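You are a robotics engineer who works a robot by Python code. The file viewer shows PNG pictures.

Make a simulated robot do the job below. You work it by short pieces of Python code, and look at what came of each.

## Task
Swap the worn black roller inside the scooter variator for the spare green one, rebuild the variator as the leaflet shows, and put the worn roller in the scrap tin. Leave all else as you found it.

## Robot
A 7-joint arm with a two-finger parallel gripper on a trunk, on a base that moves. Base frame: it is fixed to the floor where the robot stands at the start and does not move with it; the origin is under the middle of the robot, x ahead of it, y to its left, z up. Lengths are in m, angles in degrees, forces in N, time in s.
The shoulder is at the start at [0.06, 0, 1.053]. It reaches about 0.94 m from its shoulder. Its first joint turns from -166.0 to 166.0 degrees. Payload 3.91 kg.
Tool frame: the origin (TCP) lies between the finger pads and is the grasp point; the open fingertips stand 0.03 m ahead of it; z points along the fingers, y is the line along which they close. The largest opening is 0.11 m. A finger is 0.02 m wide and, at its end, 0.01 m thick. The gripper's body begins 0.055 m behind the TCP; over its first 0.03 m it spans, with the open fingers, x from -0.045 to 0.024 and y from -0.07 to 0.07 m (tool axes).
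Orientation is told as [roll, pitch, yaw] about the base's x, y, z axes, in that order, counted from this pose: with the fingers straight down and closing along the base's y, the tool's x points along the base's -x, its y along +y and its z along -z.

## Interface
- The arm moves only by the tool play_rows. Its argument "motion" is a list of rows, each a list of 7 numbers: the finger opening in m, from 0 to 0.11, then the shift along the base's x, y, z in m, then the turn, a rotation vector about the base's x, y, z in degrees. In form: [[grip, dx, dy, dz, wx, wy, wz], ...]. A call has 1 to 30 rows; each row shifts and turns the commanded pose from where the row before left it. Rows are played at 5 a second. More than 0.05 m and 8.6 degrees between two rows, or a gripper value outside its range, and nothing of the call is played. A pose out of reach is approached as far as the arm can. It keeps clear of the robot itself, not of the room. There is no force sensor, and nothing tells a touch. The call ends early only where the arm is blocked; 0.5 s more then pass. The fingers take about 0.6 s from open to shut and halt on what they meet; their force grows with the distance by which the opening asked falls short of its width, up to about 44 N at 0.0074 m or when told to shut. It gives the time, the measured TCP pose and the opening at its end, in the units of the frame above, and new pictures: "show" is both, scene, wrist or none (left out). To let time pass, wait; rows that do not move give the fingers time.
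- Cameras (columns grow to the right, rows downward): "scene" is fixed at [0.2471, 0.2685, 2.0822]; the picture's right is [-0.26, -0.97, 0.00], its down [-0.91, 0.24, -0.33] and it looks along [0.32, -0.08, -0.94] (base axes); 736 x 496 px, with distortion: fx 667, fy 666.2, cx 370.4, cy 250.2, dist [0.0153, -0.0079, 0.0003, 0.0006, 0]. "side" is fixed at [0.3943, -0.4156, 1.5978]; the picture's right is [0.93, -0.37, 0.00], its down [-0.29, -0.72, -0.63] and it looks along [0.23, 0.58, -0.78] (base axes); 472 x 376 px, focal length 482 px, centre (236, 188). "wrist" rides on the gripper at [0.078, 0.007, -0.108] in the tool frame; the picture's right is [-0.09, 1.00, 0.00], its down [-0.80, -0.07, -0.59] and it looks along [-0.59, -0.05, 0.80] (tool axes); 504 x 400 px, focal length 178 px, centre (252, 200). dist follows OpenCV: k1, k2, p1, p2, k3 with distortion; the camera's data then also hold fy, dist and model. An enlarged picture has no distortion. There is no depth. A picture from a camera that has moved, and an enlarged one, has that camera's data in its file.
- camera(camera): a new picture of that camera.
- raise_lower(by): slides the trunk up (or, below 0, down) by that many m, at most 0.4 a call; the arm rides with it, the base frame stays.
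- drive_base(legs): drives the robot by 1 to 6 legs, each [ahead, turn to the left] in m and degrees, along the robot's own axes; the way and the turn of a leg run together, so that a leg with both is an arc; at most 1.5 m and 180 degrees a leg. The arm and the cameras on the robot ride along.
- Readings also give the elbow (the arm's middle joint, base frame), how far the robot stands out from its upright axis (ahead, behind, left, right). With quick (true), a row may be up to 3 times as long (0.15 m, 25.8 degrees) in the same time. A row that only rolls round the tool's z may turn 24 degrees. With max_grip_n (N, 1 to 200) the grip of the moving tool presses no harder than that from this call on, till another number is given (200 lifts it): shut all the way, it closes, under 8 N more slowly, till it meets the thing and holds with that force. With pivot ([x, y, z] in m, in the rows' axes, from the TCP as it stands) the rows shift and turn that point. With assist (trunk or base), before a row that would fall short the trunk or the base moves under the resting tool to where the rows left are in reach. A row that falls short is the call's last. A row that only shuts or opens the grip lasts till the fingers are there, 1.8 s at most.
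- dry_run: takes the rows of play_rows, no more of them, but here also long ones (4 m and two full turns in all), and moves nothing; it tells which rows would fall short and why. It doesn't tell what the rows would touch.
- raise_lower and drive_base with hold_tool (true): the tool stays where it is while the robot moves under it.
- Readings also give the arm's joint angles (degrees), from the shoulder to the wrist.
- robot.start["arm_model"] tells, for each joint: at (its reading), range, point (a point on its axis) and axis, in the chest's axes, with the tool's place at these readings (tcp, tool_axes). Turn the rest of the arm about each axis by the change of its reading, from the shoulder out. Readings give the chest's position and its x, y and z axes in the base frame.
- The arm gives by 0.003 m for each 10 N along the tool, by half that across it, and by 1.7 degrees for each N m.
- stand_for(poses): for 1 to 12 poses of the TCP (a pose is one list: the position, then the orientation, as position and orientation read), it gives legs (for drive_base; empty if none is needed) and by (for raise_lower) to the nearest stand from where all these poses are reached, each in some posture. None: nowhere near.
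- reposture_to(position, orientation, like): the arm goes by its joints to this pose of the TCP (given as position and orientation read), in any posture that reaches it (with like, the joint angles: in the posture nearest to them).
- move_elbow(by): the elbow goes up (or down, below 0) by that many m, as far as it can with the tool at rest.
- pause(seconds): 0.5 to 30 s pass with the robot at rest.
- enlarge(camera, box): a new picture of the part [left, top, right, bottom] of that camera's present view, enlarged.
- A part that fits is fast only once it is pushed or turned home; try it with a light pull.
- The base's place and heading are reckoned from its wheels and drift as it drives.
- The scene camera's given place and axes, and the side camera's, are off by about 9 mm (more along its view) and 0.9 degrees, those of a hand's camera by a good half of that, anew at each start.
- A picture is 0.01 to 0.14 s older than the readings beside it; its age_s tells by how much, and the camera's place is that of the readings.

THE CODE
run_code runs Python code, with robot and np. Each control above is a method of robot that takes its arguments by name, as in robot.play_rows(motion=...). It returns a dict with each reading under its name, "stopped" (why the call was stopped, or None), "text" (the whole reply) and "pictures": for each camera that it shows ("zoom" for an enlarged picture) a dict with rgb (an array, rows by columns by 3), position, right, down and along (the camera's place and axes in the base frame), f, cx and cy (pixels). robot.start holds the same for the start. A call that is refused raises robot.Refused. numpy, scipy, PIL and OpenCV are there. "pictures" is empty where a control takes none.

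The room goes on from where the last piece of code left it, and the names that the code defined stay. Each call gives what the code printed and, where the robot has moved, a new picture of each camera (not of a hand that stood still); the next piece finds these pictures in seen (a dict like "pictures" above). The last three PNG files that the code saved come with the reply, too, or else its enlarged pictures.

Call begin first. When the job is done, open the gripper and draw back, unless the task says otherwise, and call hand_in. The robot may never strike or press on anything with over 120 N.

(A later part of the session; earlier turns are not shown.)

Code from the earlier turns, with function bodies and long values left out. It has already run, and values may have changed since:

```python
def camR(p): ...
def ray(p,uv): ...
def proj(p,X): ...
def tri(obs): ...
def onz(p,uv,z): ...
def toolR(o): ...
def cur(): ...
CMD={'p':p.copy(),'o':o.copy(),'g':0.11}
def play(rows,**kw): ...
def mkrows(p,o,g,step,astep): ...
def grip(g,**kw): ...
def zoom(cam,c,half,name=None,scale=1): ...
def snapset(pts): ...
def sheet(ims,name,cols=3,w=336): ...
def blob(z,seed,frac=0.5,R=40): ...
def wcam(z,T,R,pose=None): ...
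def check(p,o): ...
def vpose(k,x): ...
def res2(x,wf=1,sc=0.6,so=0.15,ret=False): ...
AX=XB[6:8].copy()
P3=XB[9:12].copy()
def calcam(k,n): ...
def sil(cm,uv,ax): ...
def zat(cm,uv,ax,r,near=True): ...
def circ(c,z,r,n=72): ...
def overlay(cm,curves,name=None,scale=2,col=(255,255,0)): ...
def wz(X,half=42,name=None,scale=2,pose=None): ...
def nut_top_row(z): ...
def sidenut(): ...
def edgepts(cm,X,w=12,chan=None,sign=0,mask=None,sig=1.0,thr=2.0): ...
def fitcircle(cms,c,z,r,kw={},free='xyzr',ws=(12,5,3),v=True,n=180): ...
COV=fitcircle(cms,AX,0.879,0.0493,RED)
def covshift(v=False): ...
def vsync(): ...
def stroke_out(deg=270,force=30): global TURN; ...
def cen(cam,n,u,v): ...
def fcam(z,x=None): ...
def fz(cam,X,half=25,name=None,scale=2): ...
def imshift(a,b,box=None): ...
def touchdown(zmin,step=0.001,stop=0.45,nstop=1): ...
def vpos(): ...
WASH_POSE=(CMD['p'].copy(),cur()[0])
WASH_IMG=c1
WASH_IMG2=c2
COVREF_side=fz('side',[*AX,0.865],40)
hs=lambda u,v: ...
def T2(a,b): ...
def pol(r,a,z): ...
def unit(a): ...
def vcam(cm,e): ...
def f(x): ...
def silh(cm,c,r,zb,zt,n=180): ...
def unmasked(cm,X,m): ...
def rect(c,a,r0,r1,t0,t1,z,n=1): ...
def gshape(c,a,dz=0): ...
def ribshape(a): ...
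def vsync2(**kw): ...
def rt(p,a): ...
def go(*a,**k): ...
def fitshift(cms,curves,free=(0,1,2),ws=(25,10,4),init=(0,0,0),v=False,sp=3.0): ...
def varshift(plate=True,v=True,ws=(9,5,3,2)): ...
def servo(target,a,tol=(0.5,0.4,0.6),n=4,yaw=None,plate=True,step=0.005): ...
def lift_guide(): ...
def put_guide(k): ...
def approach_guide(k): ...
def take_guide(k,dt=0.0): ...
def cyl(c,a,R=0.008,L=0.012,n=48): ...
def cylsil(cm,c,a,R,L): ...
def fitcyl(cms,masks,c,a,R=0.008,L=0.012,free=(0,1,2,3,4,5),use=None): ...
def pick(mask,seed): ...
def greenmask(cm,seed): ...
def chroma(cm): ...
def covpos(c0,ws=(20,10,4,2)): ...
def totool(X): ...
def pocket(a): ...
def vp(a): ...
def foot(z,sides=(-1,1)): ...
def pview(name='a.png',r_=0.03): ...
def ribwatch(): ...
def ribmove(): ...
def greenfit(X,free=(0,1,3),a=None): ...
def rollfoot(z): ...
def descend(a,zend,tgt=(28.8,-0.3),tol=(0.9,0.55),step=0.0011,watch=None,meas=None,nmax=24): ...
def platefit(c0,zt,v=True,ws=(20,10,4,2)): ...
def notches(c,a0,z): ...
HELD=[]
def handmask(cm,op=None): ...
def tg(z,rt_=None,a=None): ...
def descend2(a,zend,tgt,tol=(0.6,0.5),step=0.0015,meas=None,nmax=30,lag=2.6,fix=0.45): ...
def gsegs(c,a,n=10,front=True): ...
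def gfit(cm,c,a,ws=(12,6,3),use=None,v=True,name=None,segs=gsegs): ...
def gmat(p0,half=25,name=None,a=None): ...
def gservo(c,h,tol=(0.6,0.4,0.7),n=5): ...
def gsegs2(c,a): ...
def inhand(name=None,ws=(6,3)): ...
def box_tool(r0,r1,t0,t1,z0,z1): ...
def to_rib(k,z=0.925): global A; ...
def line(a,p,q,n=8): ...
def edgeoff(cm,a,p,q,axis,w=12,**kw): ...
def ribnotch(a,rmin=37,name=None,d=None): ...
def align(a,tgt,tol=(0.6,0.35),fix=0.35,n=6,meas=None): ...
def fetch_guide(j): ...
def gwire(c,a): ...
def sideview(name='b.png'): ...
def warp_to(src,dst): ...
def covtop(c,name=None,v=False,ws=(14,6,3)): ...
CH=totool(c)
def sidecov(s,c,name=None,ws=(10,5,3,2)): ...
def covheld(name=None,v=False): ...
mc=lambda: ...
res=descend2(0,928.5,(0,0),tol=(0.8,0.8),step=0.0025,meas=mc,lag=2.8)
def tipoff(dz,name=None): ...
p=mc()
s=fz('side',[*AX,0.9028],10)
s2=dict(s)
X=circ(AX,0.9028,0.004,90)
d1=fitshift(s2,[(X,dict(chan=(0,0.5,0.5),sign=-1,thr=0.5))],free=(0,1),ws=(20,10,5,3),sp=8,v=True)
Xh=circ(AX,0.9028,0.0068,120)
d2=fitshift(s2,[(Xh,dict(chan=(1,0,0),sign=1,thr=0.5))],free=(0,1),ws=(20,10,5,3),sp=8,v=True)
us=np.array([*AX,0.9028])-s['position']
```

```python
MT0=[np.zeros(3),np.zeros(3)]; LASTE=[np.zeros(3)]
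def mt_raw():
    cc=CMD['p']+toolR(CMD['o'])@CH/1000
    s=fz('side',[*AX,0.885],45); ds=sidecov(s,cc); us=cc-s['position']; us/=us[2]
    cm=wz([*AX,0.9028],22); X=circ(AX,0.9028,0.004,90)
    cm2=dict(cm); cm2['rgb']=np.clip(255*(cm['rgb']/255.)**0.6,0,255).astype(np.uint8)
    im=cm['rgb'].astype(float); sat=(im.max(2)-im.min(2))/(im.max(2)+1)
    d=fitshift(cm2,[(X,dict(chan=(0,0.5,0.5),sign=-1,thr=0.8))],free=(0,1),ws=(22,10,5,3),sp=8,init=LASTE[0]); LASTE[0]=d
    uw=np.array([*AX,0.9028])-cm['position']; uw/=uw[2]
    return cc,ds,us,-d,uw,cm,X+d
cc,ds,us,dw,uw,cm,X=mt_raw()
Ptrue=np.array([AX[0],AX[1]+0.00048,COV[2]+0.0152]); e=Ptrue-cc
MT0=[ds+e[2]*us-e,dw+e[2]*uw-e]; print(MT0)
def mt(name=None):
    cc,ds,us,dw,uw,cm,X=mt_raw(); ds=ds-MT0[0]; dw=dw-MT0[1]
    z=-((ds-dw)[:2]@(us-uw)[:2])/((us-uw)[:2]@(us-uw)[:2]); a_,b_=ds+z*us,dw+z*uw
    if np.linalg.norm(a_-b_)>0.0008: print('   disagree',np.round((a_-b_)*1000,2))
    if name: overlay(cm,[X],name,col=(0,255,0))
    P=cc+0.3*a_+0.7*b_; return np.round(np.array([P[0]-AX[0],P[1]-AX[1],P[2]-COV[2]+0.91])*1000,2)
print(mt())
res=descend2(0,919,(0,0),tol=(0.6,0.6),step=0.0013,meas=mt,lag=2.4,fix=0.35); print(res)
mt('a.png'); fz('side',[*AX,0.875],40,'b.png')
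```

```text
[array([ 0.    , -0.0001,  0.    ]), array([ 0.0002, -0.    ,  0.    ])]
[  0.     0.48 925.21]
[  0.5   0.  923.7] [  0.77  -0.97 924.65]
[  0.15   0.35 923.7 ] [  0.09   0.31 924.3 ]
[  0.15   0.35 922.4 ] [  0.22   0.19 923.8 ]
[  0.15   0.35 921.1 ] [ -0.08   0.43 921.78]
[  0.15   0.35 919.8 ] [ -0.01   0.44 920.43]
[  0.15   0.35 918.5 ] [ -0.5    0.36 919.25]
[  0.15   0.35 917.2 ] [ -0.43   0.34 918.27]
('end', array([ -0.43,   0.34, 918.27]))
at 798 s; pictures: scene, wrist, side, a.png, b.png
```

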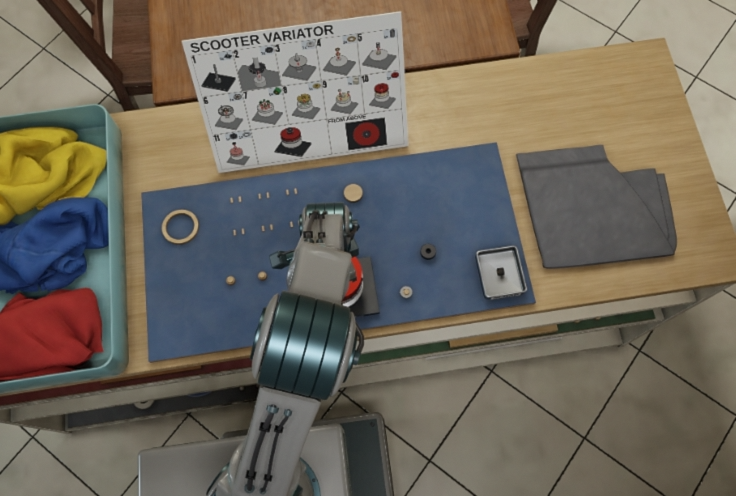

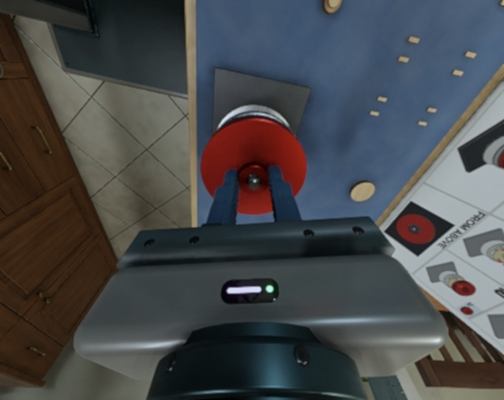

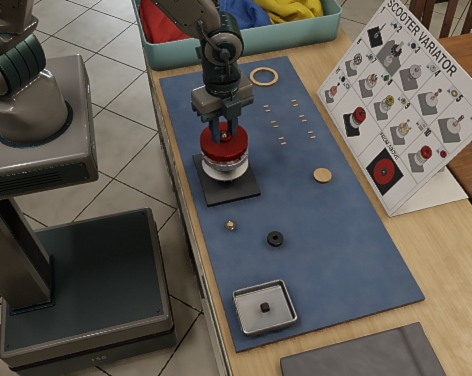

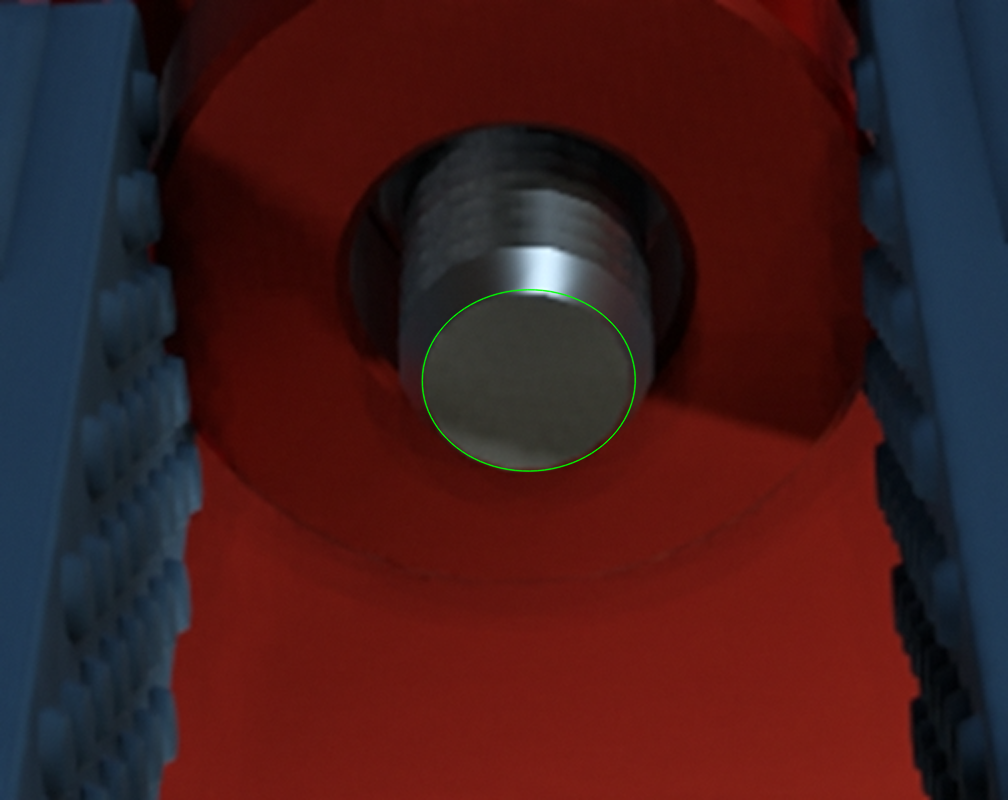

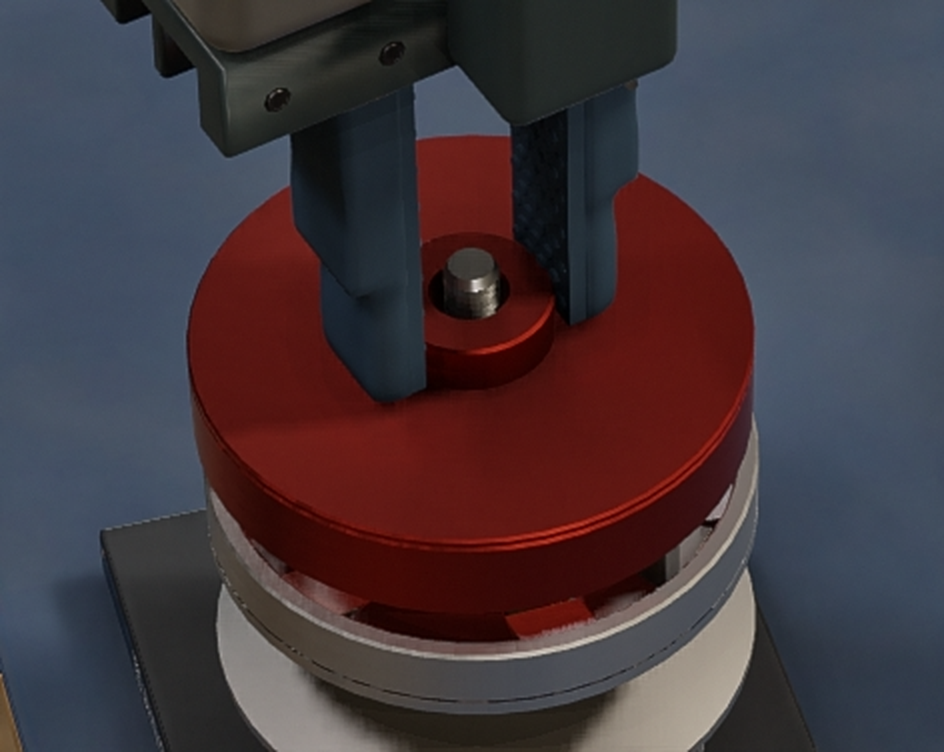

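```python
res=descend2(0,910.5,(0,0),tol=(0.65,0.65),step=0.0012,meas=mt,lag=2.2,fix=0.35,nmax=14); print(res)
s=fz('side',[*AX,0.865],40); sheet([COVREF_side,s],'b.png',cols=2,w=750)
```

```text
[  0.15   0.35 916.  ] [ -0.34   0.37 916.75]
[  0.15   0.35 914.8 ] [ -0.25   0.37 915.44]
[  0.15   0.35 913.6 ] [ -0.17   0.27 914.87]
[  0.15   0.35 912.4 ] [ -0.05   0.34 913.21]
[  0.15   0.35 911.2 ] [  0.07   0.3  911.88]
[  0.15   0.35 910.  ] [  0.12   0.3  910.51]
[  0.15   0.35 908.8 ] [  0.09   0.27 910.48]
('end', array([  0.09,   0.27, 910.48]))
at 806 s; pictures: scene, wrist, side, b.png
```

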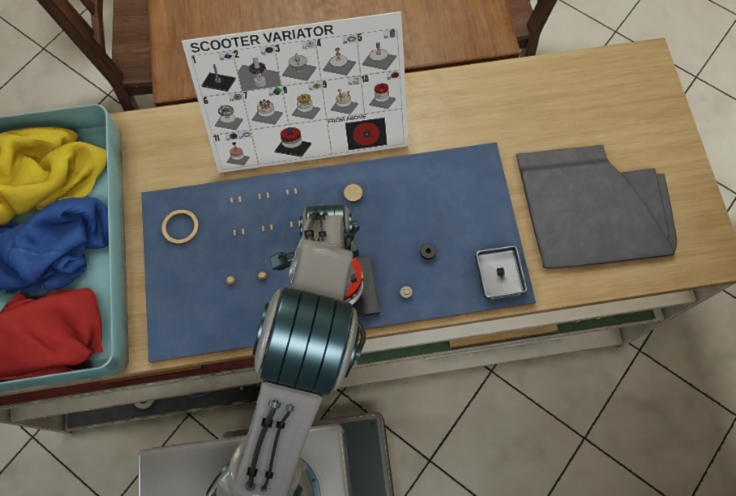

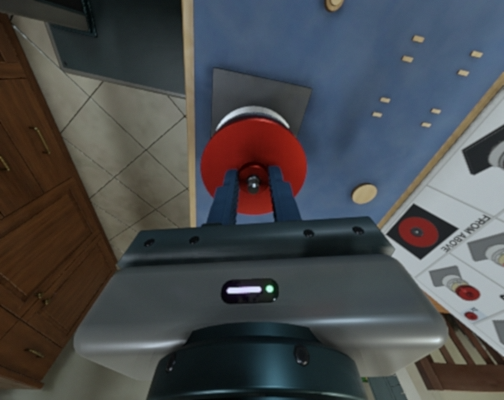

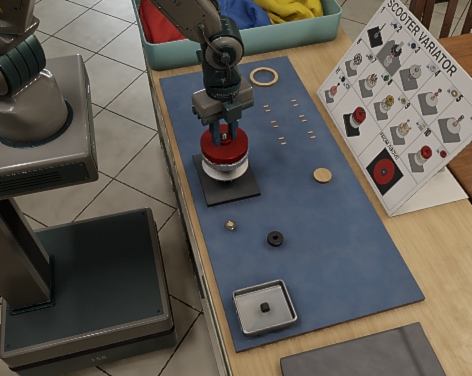

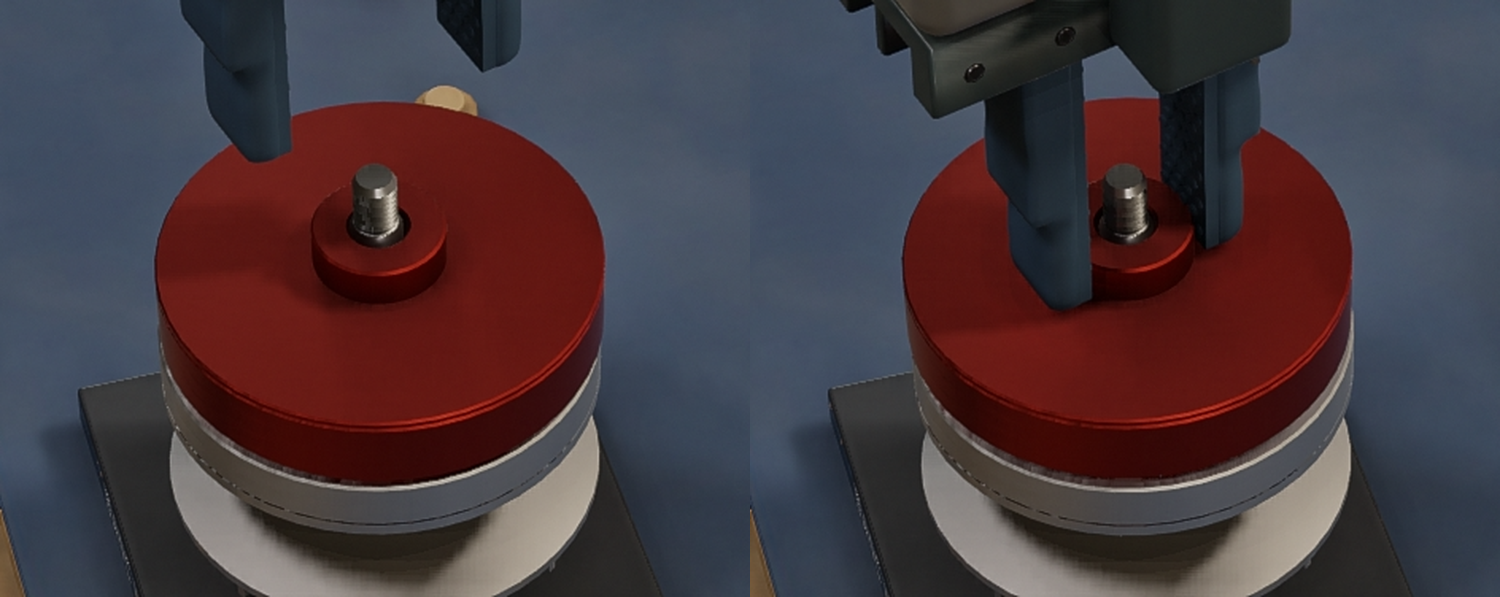

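```python
go(d=[0,0,-0.0015],hold=3,v=False); print(mt())
go(d=[0,0,0.0025],hold=2,v=False); print(mt())
grip(0.05); HELD[:]=[]
go(d=[0,0,0.025],step=0.008,hold=3)
d,cm=covshift(v=True)
s=fz('side',[*AX,0.865],40); sheet([COVREF_side,s],'b.png',cols=2,w=750)
print(sidecov(s,COV[:3])*1000, sidecov(COVREF_side,COV[:3])*1000)
c2=wz([*AX,0.895],25); c2['position']=c2['position']-d
overlay(c2,[circ(AX,0.9028,0.004),circ(AX,0.8908,0.006),circ(AX,0.8877,0.0068),circ(AX,0.8877,0.0142)],'a.png',col=(0,255,0))
```

```text
[ -0.11  -0.43 909.7 ]
[ -0.05  -0.21 911.5 ]
grip 0.05 -> 0.0502 err mm [0.3 1.1 1.5] None
cmd [0.6289 0.2466 0.9348] [  0.   0. -80.] err mm [-1.1  0.2  0.5] [-0.1  0.3  0. ] open 0.0502 j7 67.0
fit shift mm [ 0.92  0.73 -1.27] inl 122 / 124
[ 0.0246 -0.3669  0.    ] [ 0.5713 -0.4194  0.    ]
at 810 s; pictures: scene, wrist, side, b.png, a.png
```

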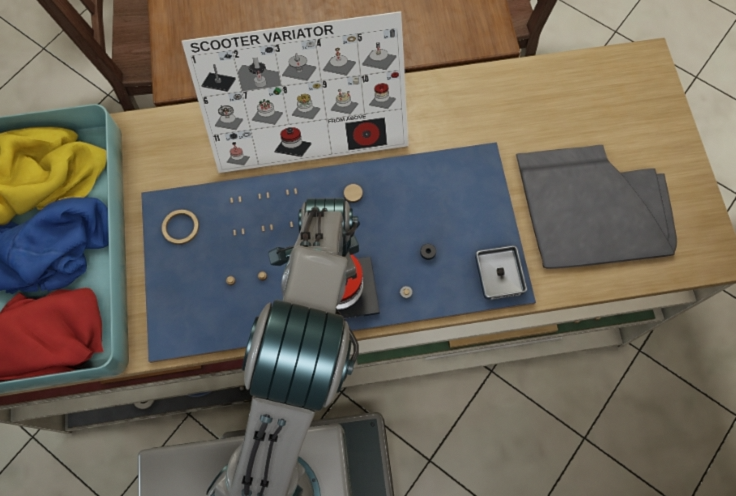

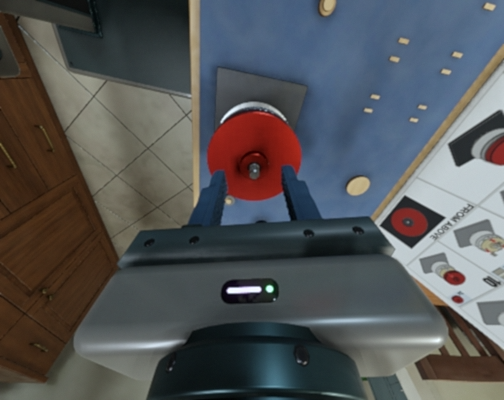

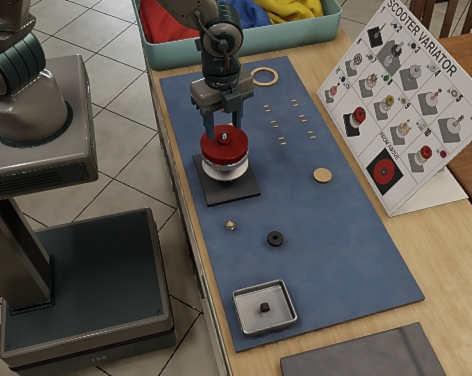

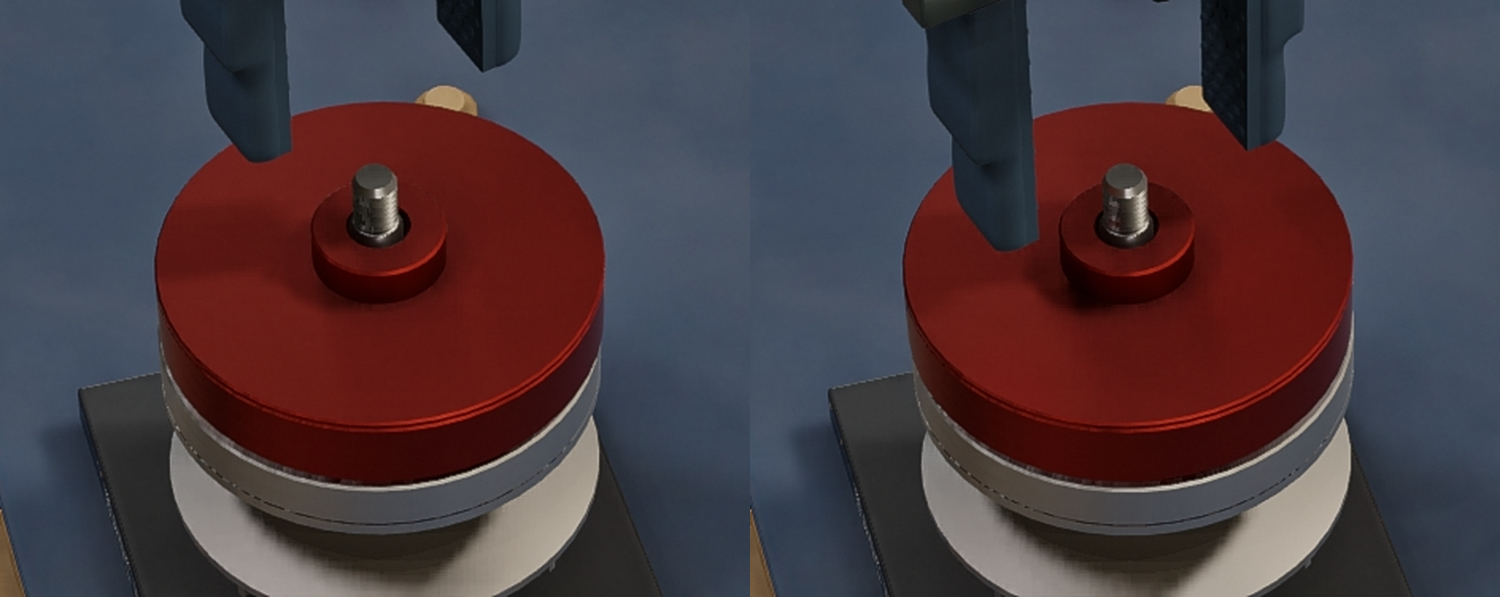

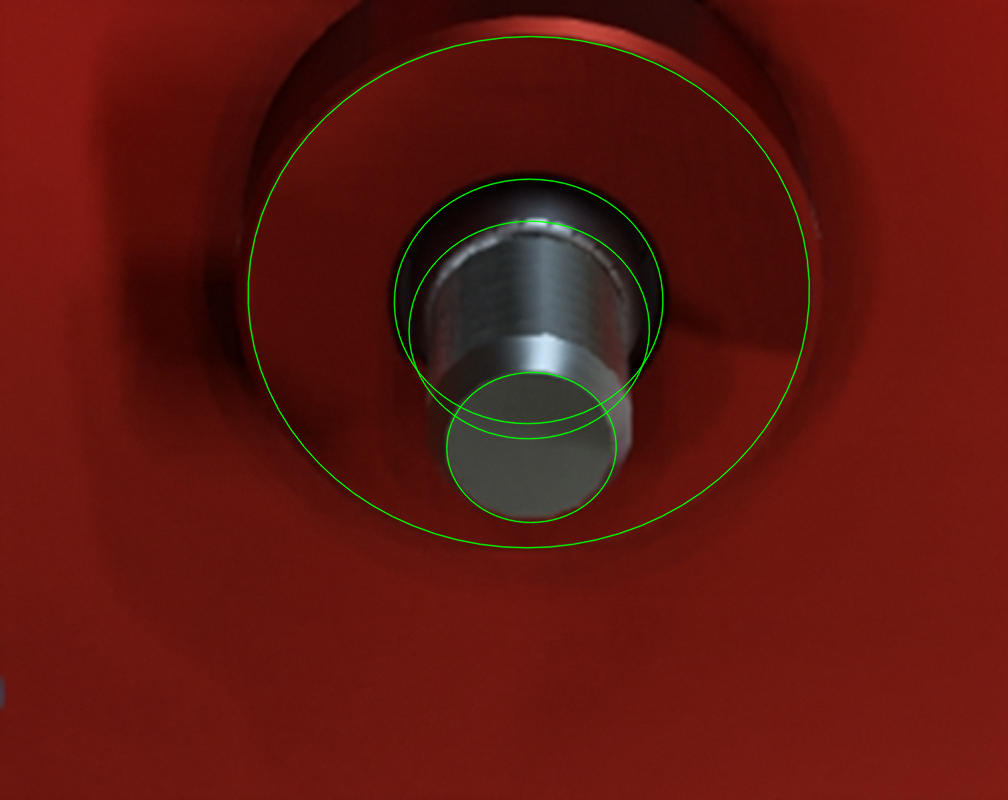

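```python
vsync()
go([CMD['p'][0],CMD['p'][1],0.965],v=False)
go([*P3[:2],0.965],yaw=90,g=0.04,v=False)
go([*P3[:2],0.83],hold=3)
cm=wz([*P3[:2],0.7716],25)
overlay(cm,[circ(P3,0.7716,0.0122),circ(P3,0.7716,0.0067)],'a.png',col=(255,0,0))
print(WASH_POSE)
sheet([WASH_IMG,WASH_IMG2],'b.png',cols=2,w=600)
fz('side',[*P3[:2],0.775],15,'c.png')
```

```text
sync [-0.9 -0.7  1.3] meas-now [-0.2  0.9 -0.8]
cmd [0.5918 0.1149 0.83  ] [ 0.  0. 90.] err mm [ 2.2  2.1 -0.8] [0.1 0.  0.2] open 0.0403 j7 -86.0
(array([0.5927, 0.1144, 0.8002]), array([0.5915, 0.114 , 0.802 ]))
at 817 s; pictures: scene, wrist, side, a.png, b.png, c.png
```

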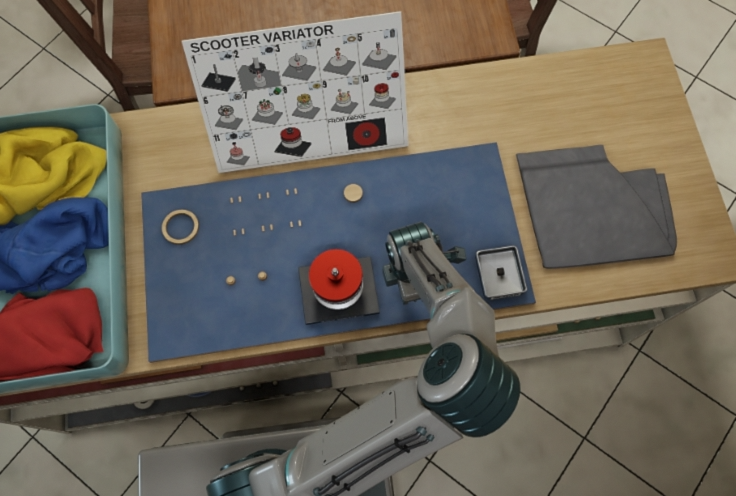

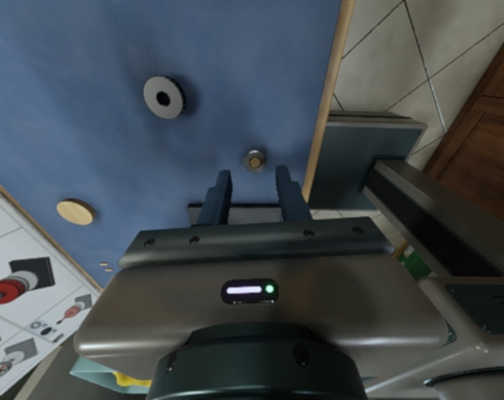

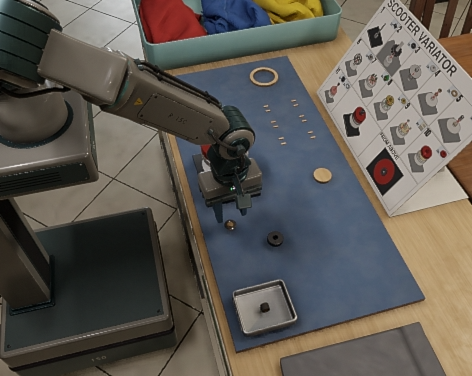

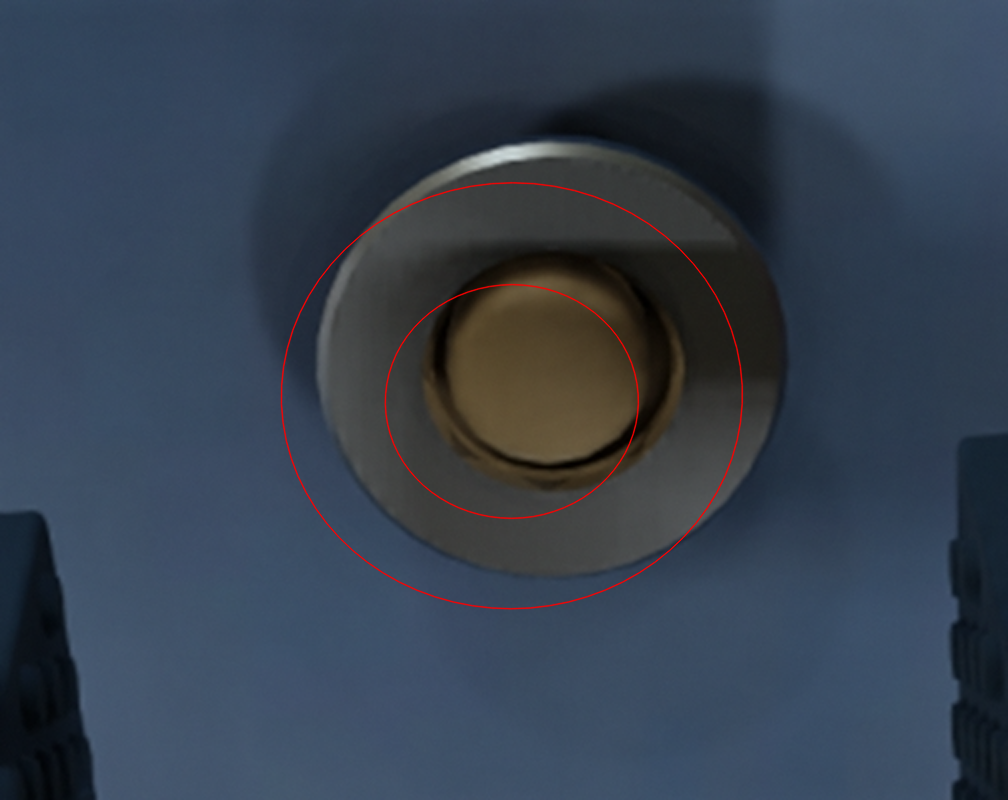

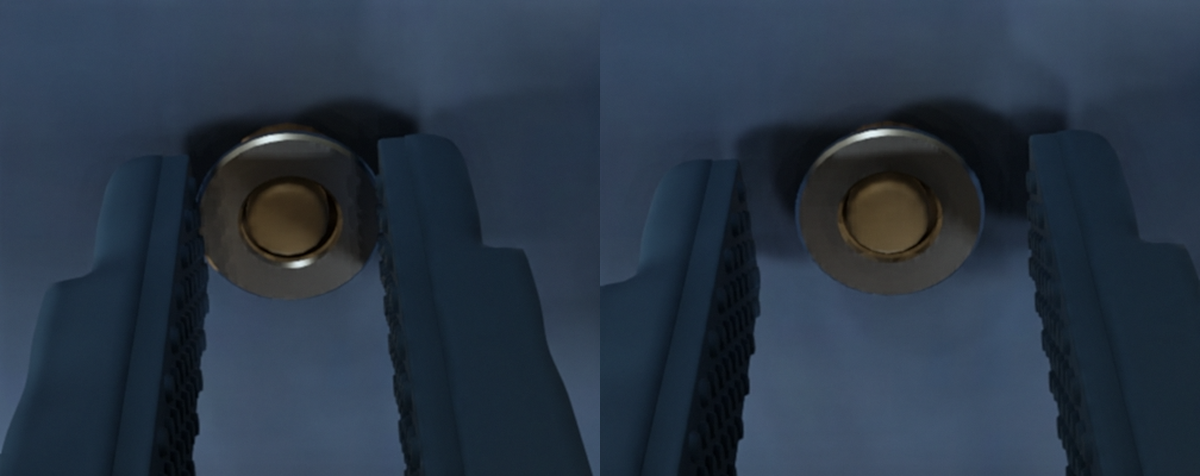

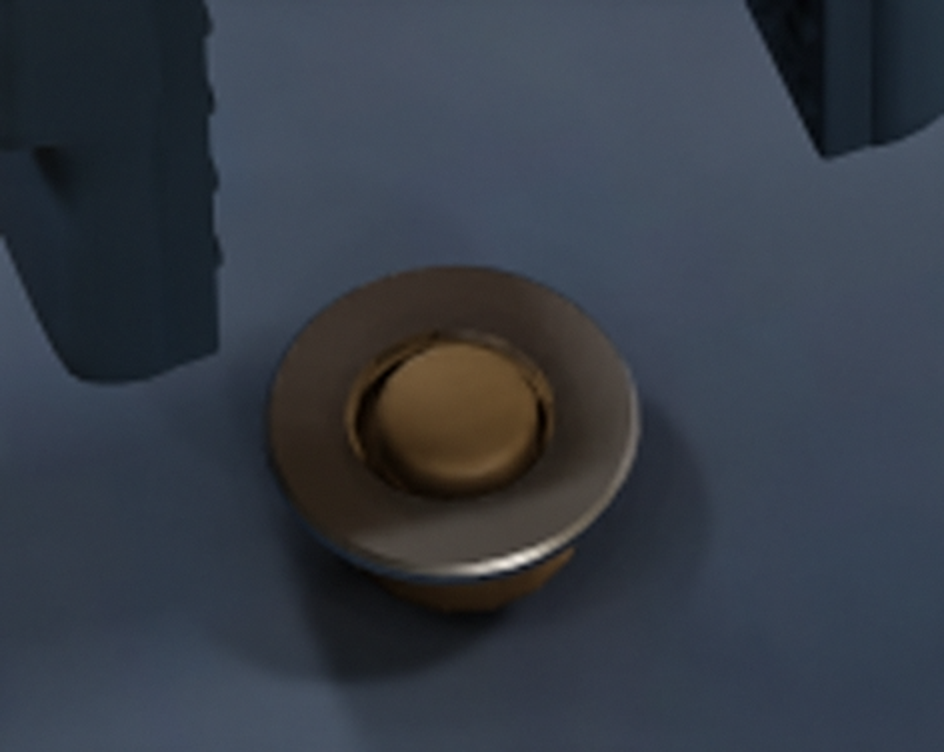

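```python
def washfit(cm,c,ws=(25,12,5,3),name=None,mask=None):
    X=circ(c,c[2],0.0122,120)
    d=fitshift(cm,[(X,dict(chan=(1,0.0,-0.8),sign=-1,thr=0.6,mask=mask))],ws=ws,sp=8)
    if name: overlay(cm,[X+d],name,col=(255,0,0))
    return c+d
pw=WASH_IMG2['cmd'][0]; cw=washfit(WASH_IMG2,pw-[0,0,0.0295],name='b.png'); print('ref rel',(cw-pw)*1000)
c=washfit(cm,np.array([0.5898,0.113,0.7716])); print((c-CMD['p'])*1000)
for h,n,tol in ((0.042,2,0.8),):
    for i in range(n):
        go(c+[0,0,h],step=0.006,hold=3,v=False); cm=wz(c,25); c=washfit(cm,c,name='a.png'); e=(CMD['p']-c-[0,0,h])*1000; print(h,np.round(e,2),CMD['p'],cur()[0])
        if np.all(abs(e)<=[tol,tol,tol+0.4]): break
```

```text
ref rel [ -0.0359  -0.4785 -29.3298]
[ -2.2967  -2.2281 -57.687 ]
0.042 [-0.78 -1.09  0.72] [0.5895 0.1126 0.8143] [0.59   0.1136 0.8137]
0.042 [-0.57 -0.25  0.66] [0.5903 0.1137 0.8136] [0.59   0.115  0.8137]
at 819 s; pictures: scene, wrist, side, b.png, a.png
```

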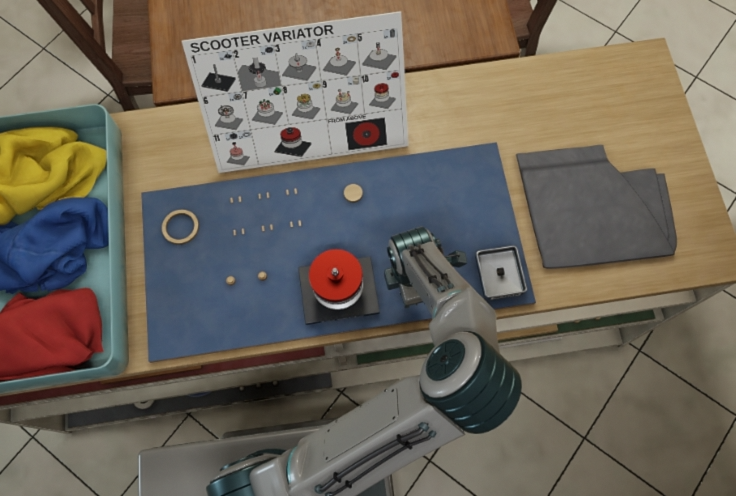

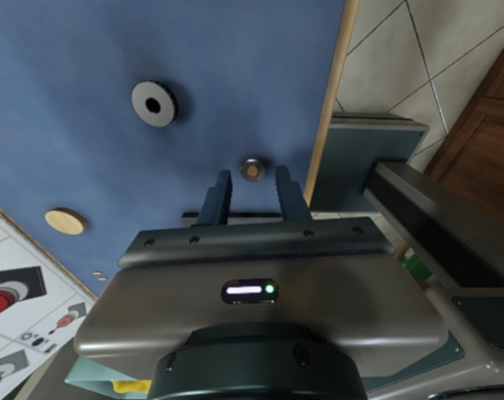

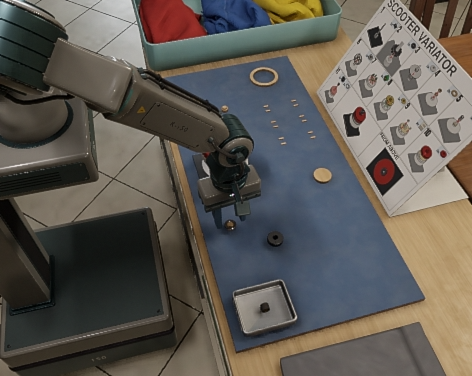

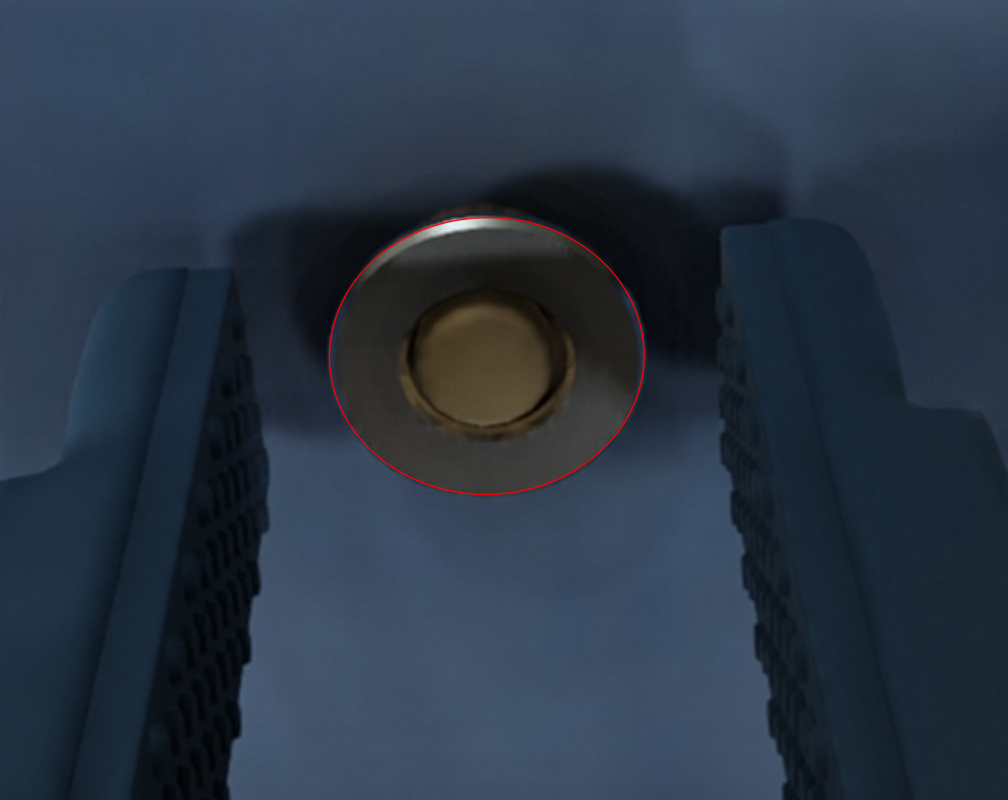

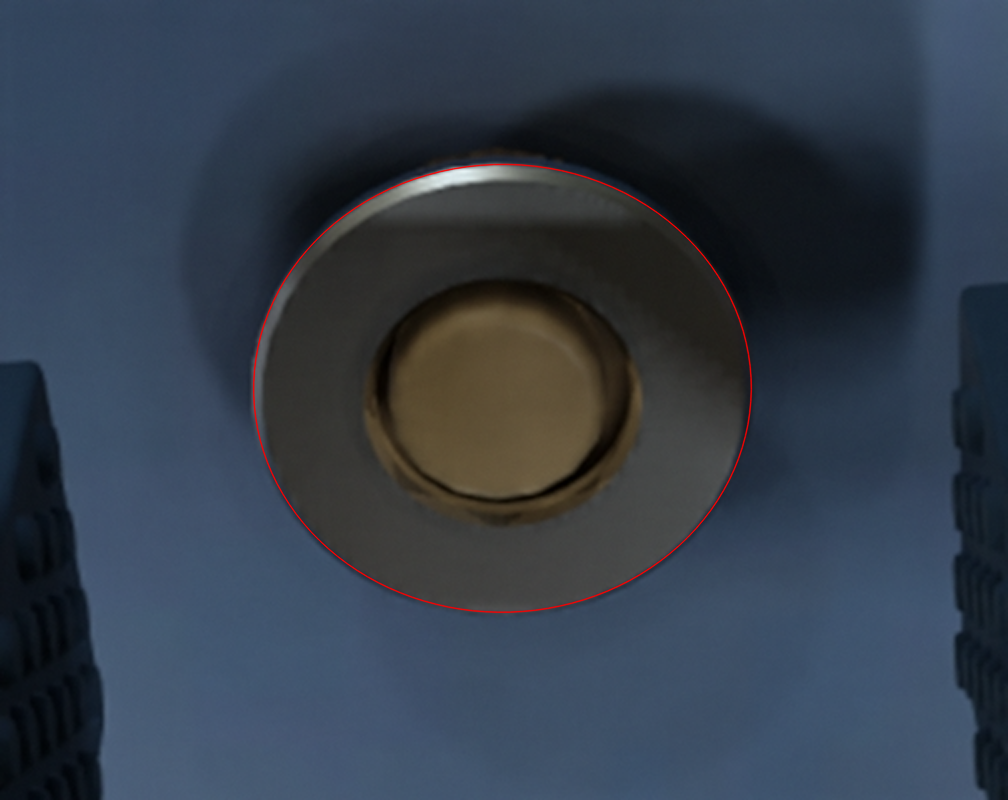

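```python
WZ=0.0275
for i in range(6):
    go(c+[0,0,WZ],step=0.005,hold=3,v=False); cm=wz(c,25); c=washfit(cm,c,name='a.png'); e=(CMD['p']-c-[0,0,WZ])*1000; print(np.round(e,2),CMD['p'],cur()[0])
    if np.all(abs(e)<=[0.45,0.7,0.7]): break
fz('side',[*P3[:2],0.775],15,'c.png')
```

```text
[0.7  0.07 0.05] [0.5909 0.114  0.7984] [0.5918 0.1144 0.7994]
[-0.38  0.18  0.13] [0.5902 0.1139 0.7984] [0.5908 0.1151 0.7989]
at 822 s; pictures: scene, wrist, side, a.png, c.png
```

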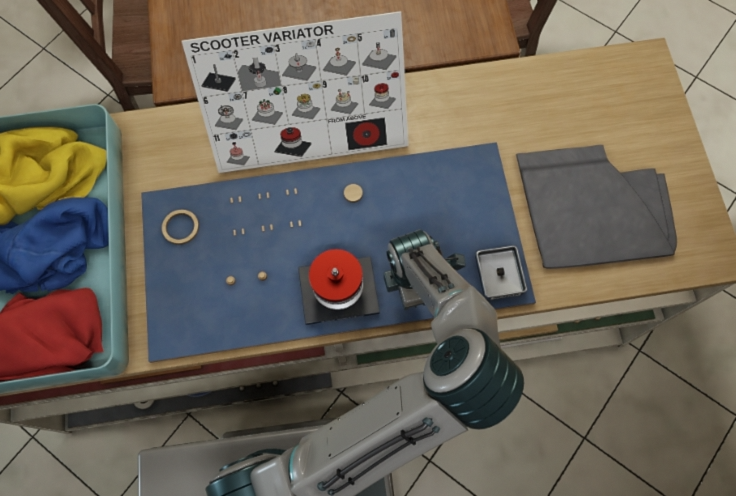

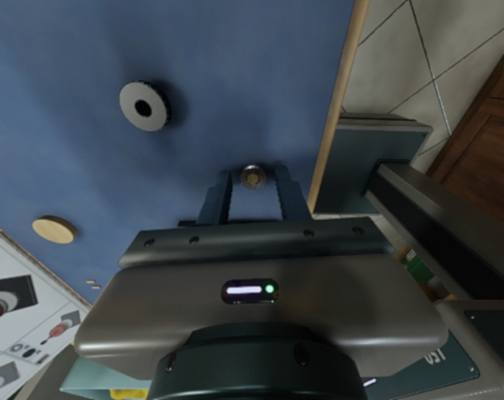

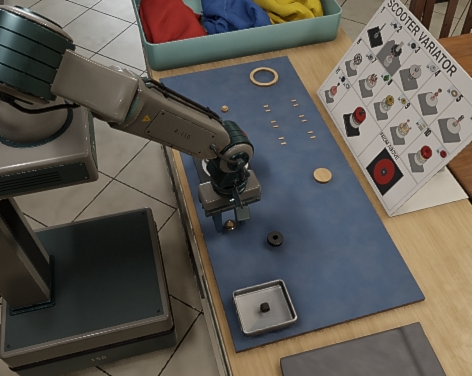

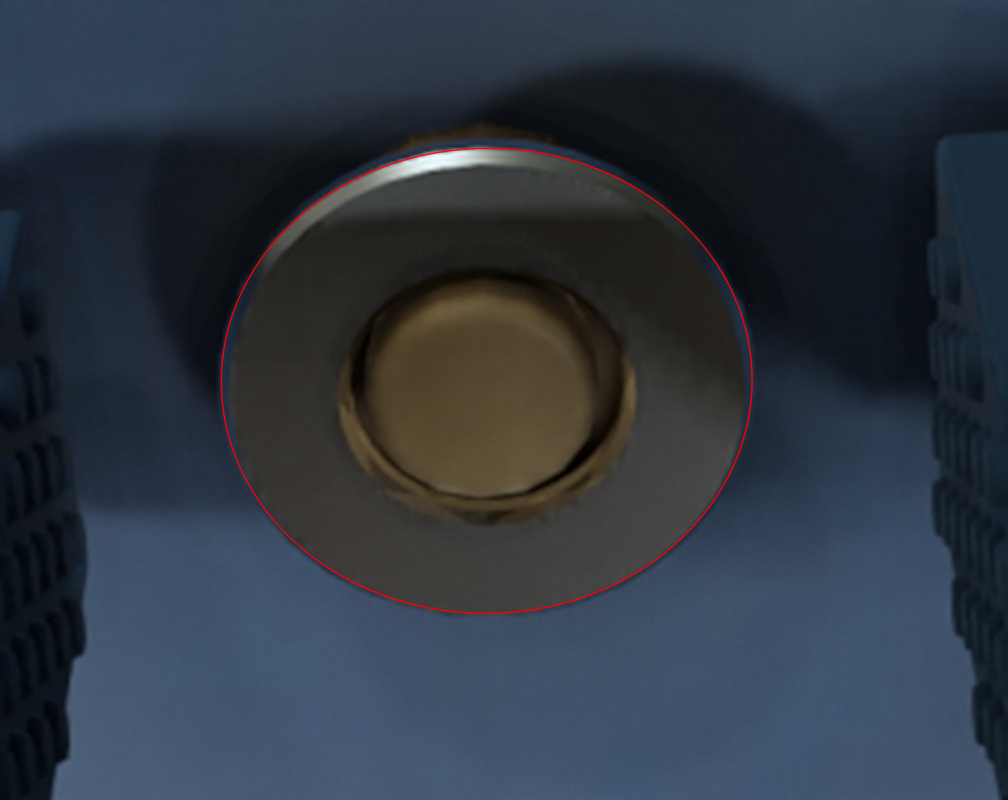

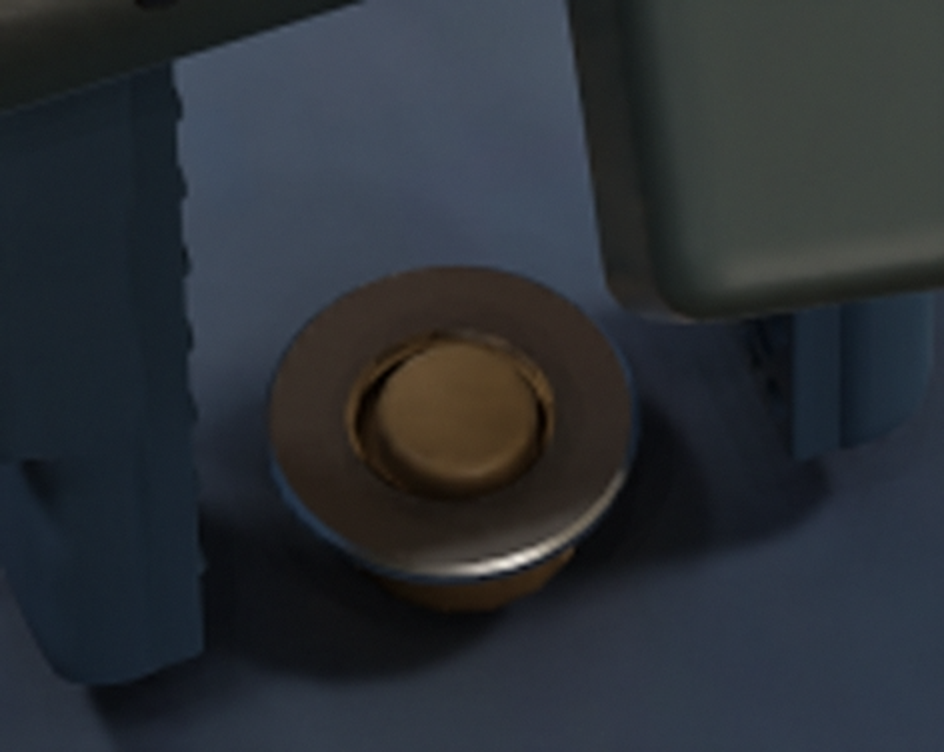

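```python
grip(0.03); grip(0.0,max_grip_n=12)
c1=wz(CMD['p']-[0,0,WZ],25)
go(d=[0,0,0.006],step=0.002,hold=2,v=False); go(d=[0,0,0.02],step=0.008,hold=3)
c2=wz(CMD['p']-[0,0,WZ],25); cw=CMD['p']-[0,0,WZ]
overlay(c2,[circ(cw,cw[2],0.0122),circ(cw,cw[2],0.0067)],'a.png',col=(255,0,0))
sheet([c1,c2],'b.png',cols=2,w=600)
fz('side',cw,15,'c.png')
```

```text
grip 0.03 -> 0.0302 err mm [0.7 1.1 0.4] None
grip 0.0 -> 0.0229 err mm [0.7 1.  0.3] None
cmd [0.5902 0.1139 0.8244] [ 0.  0. 90.] err mm [0.4 0.3 1.4] [0.1 0.  0.2] open 0.0229 j7 -85.8
at 826 s; pictures: scene, wrist, side, a.png, b.png, c.png
```

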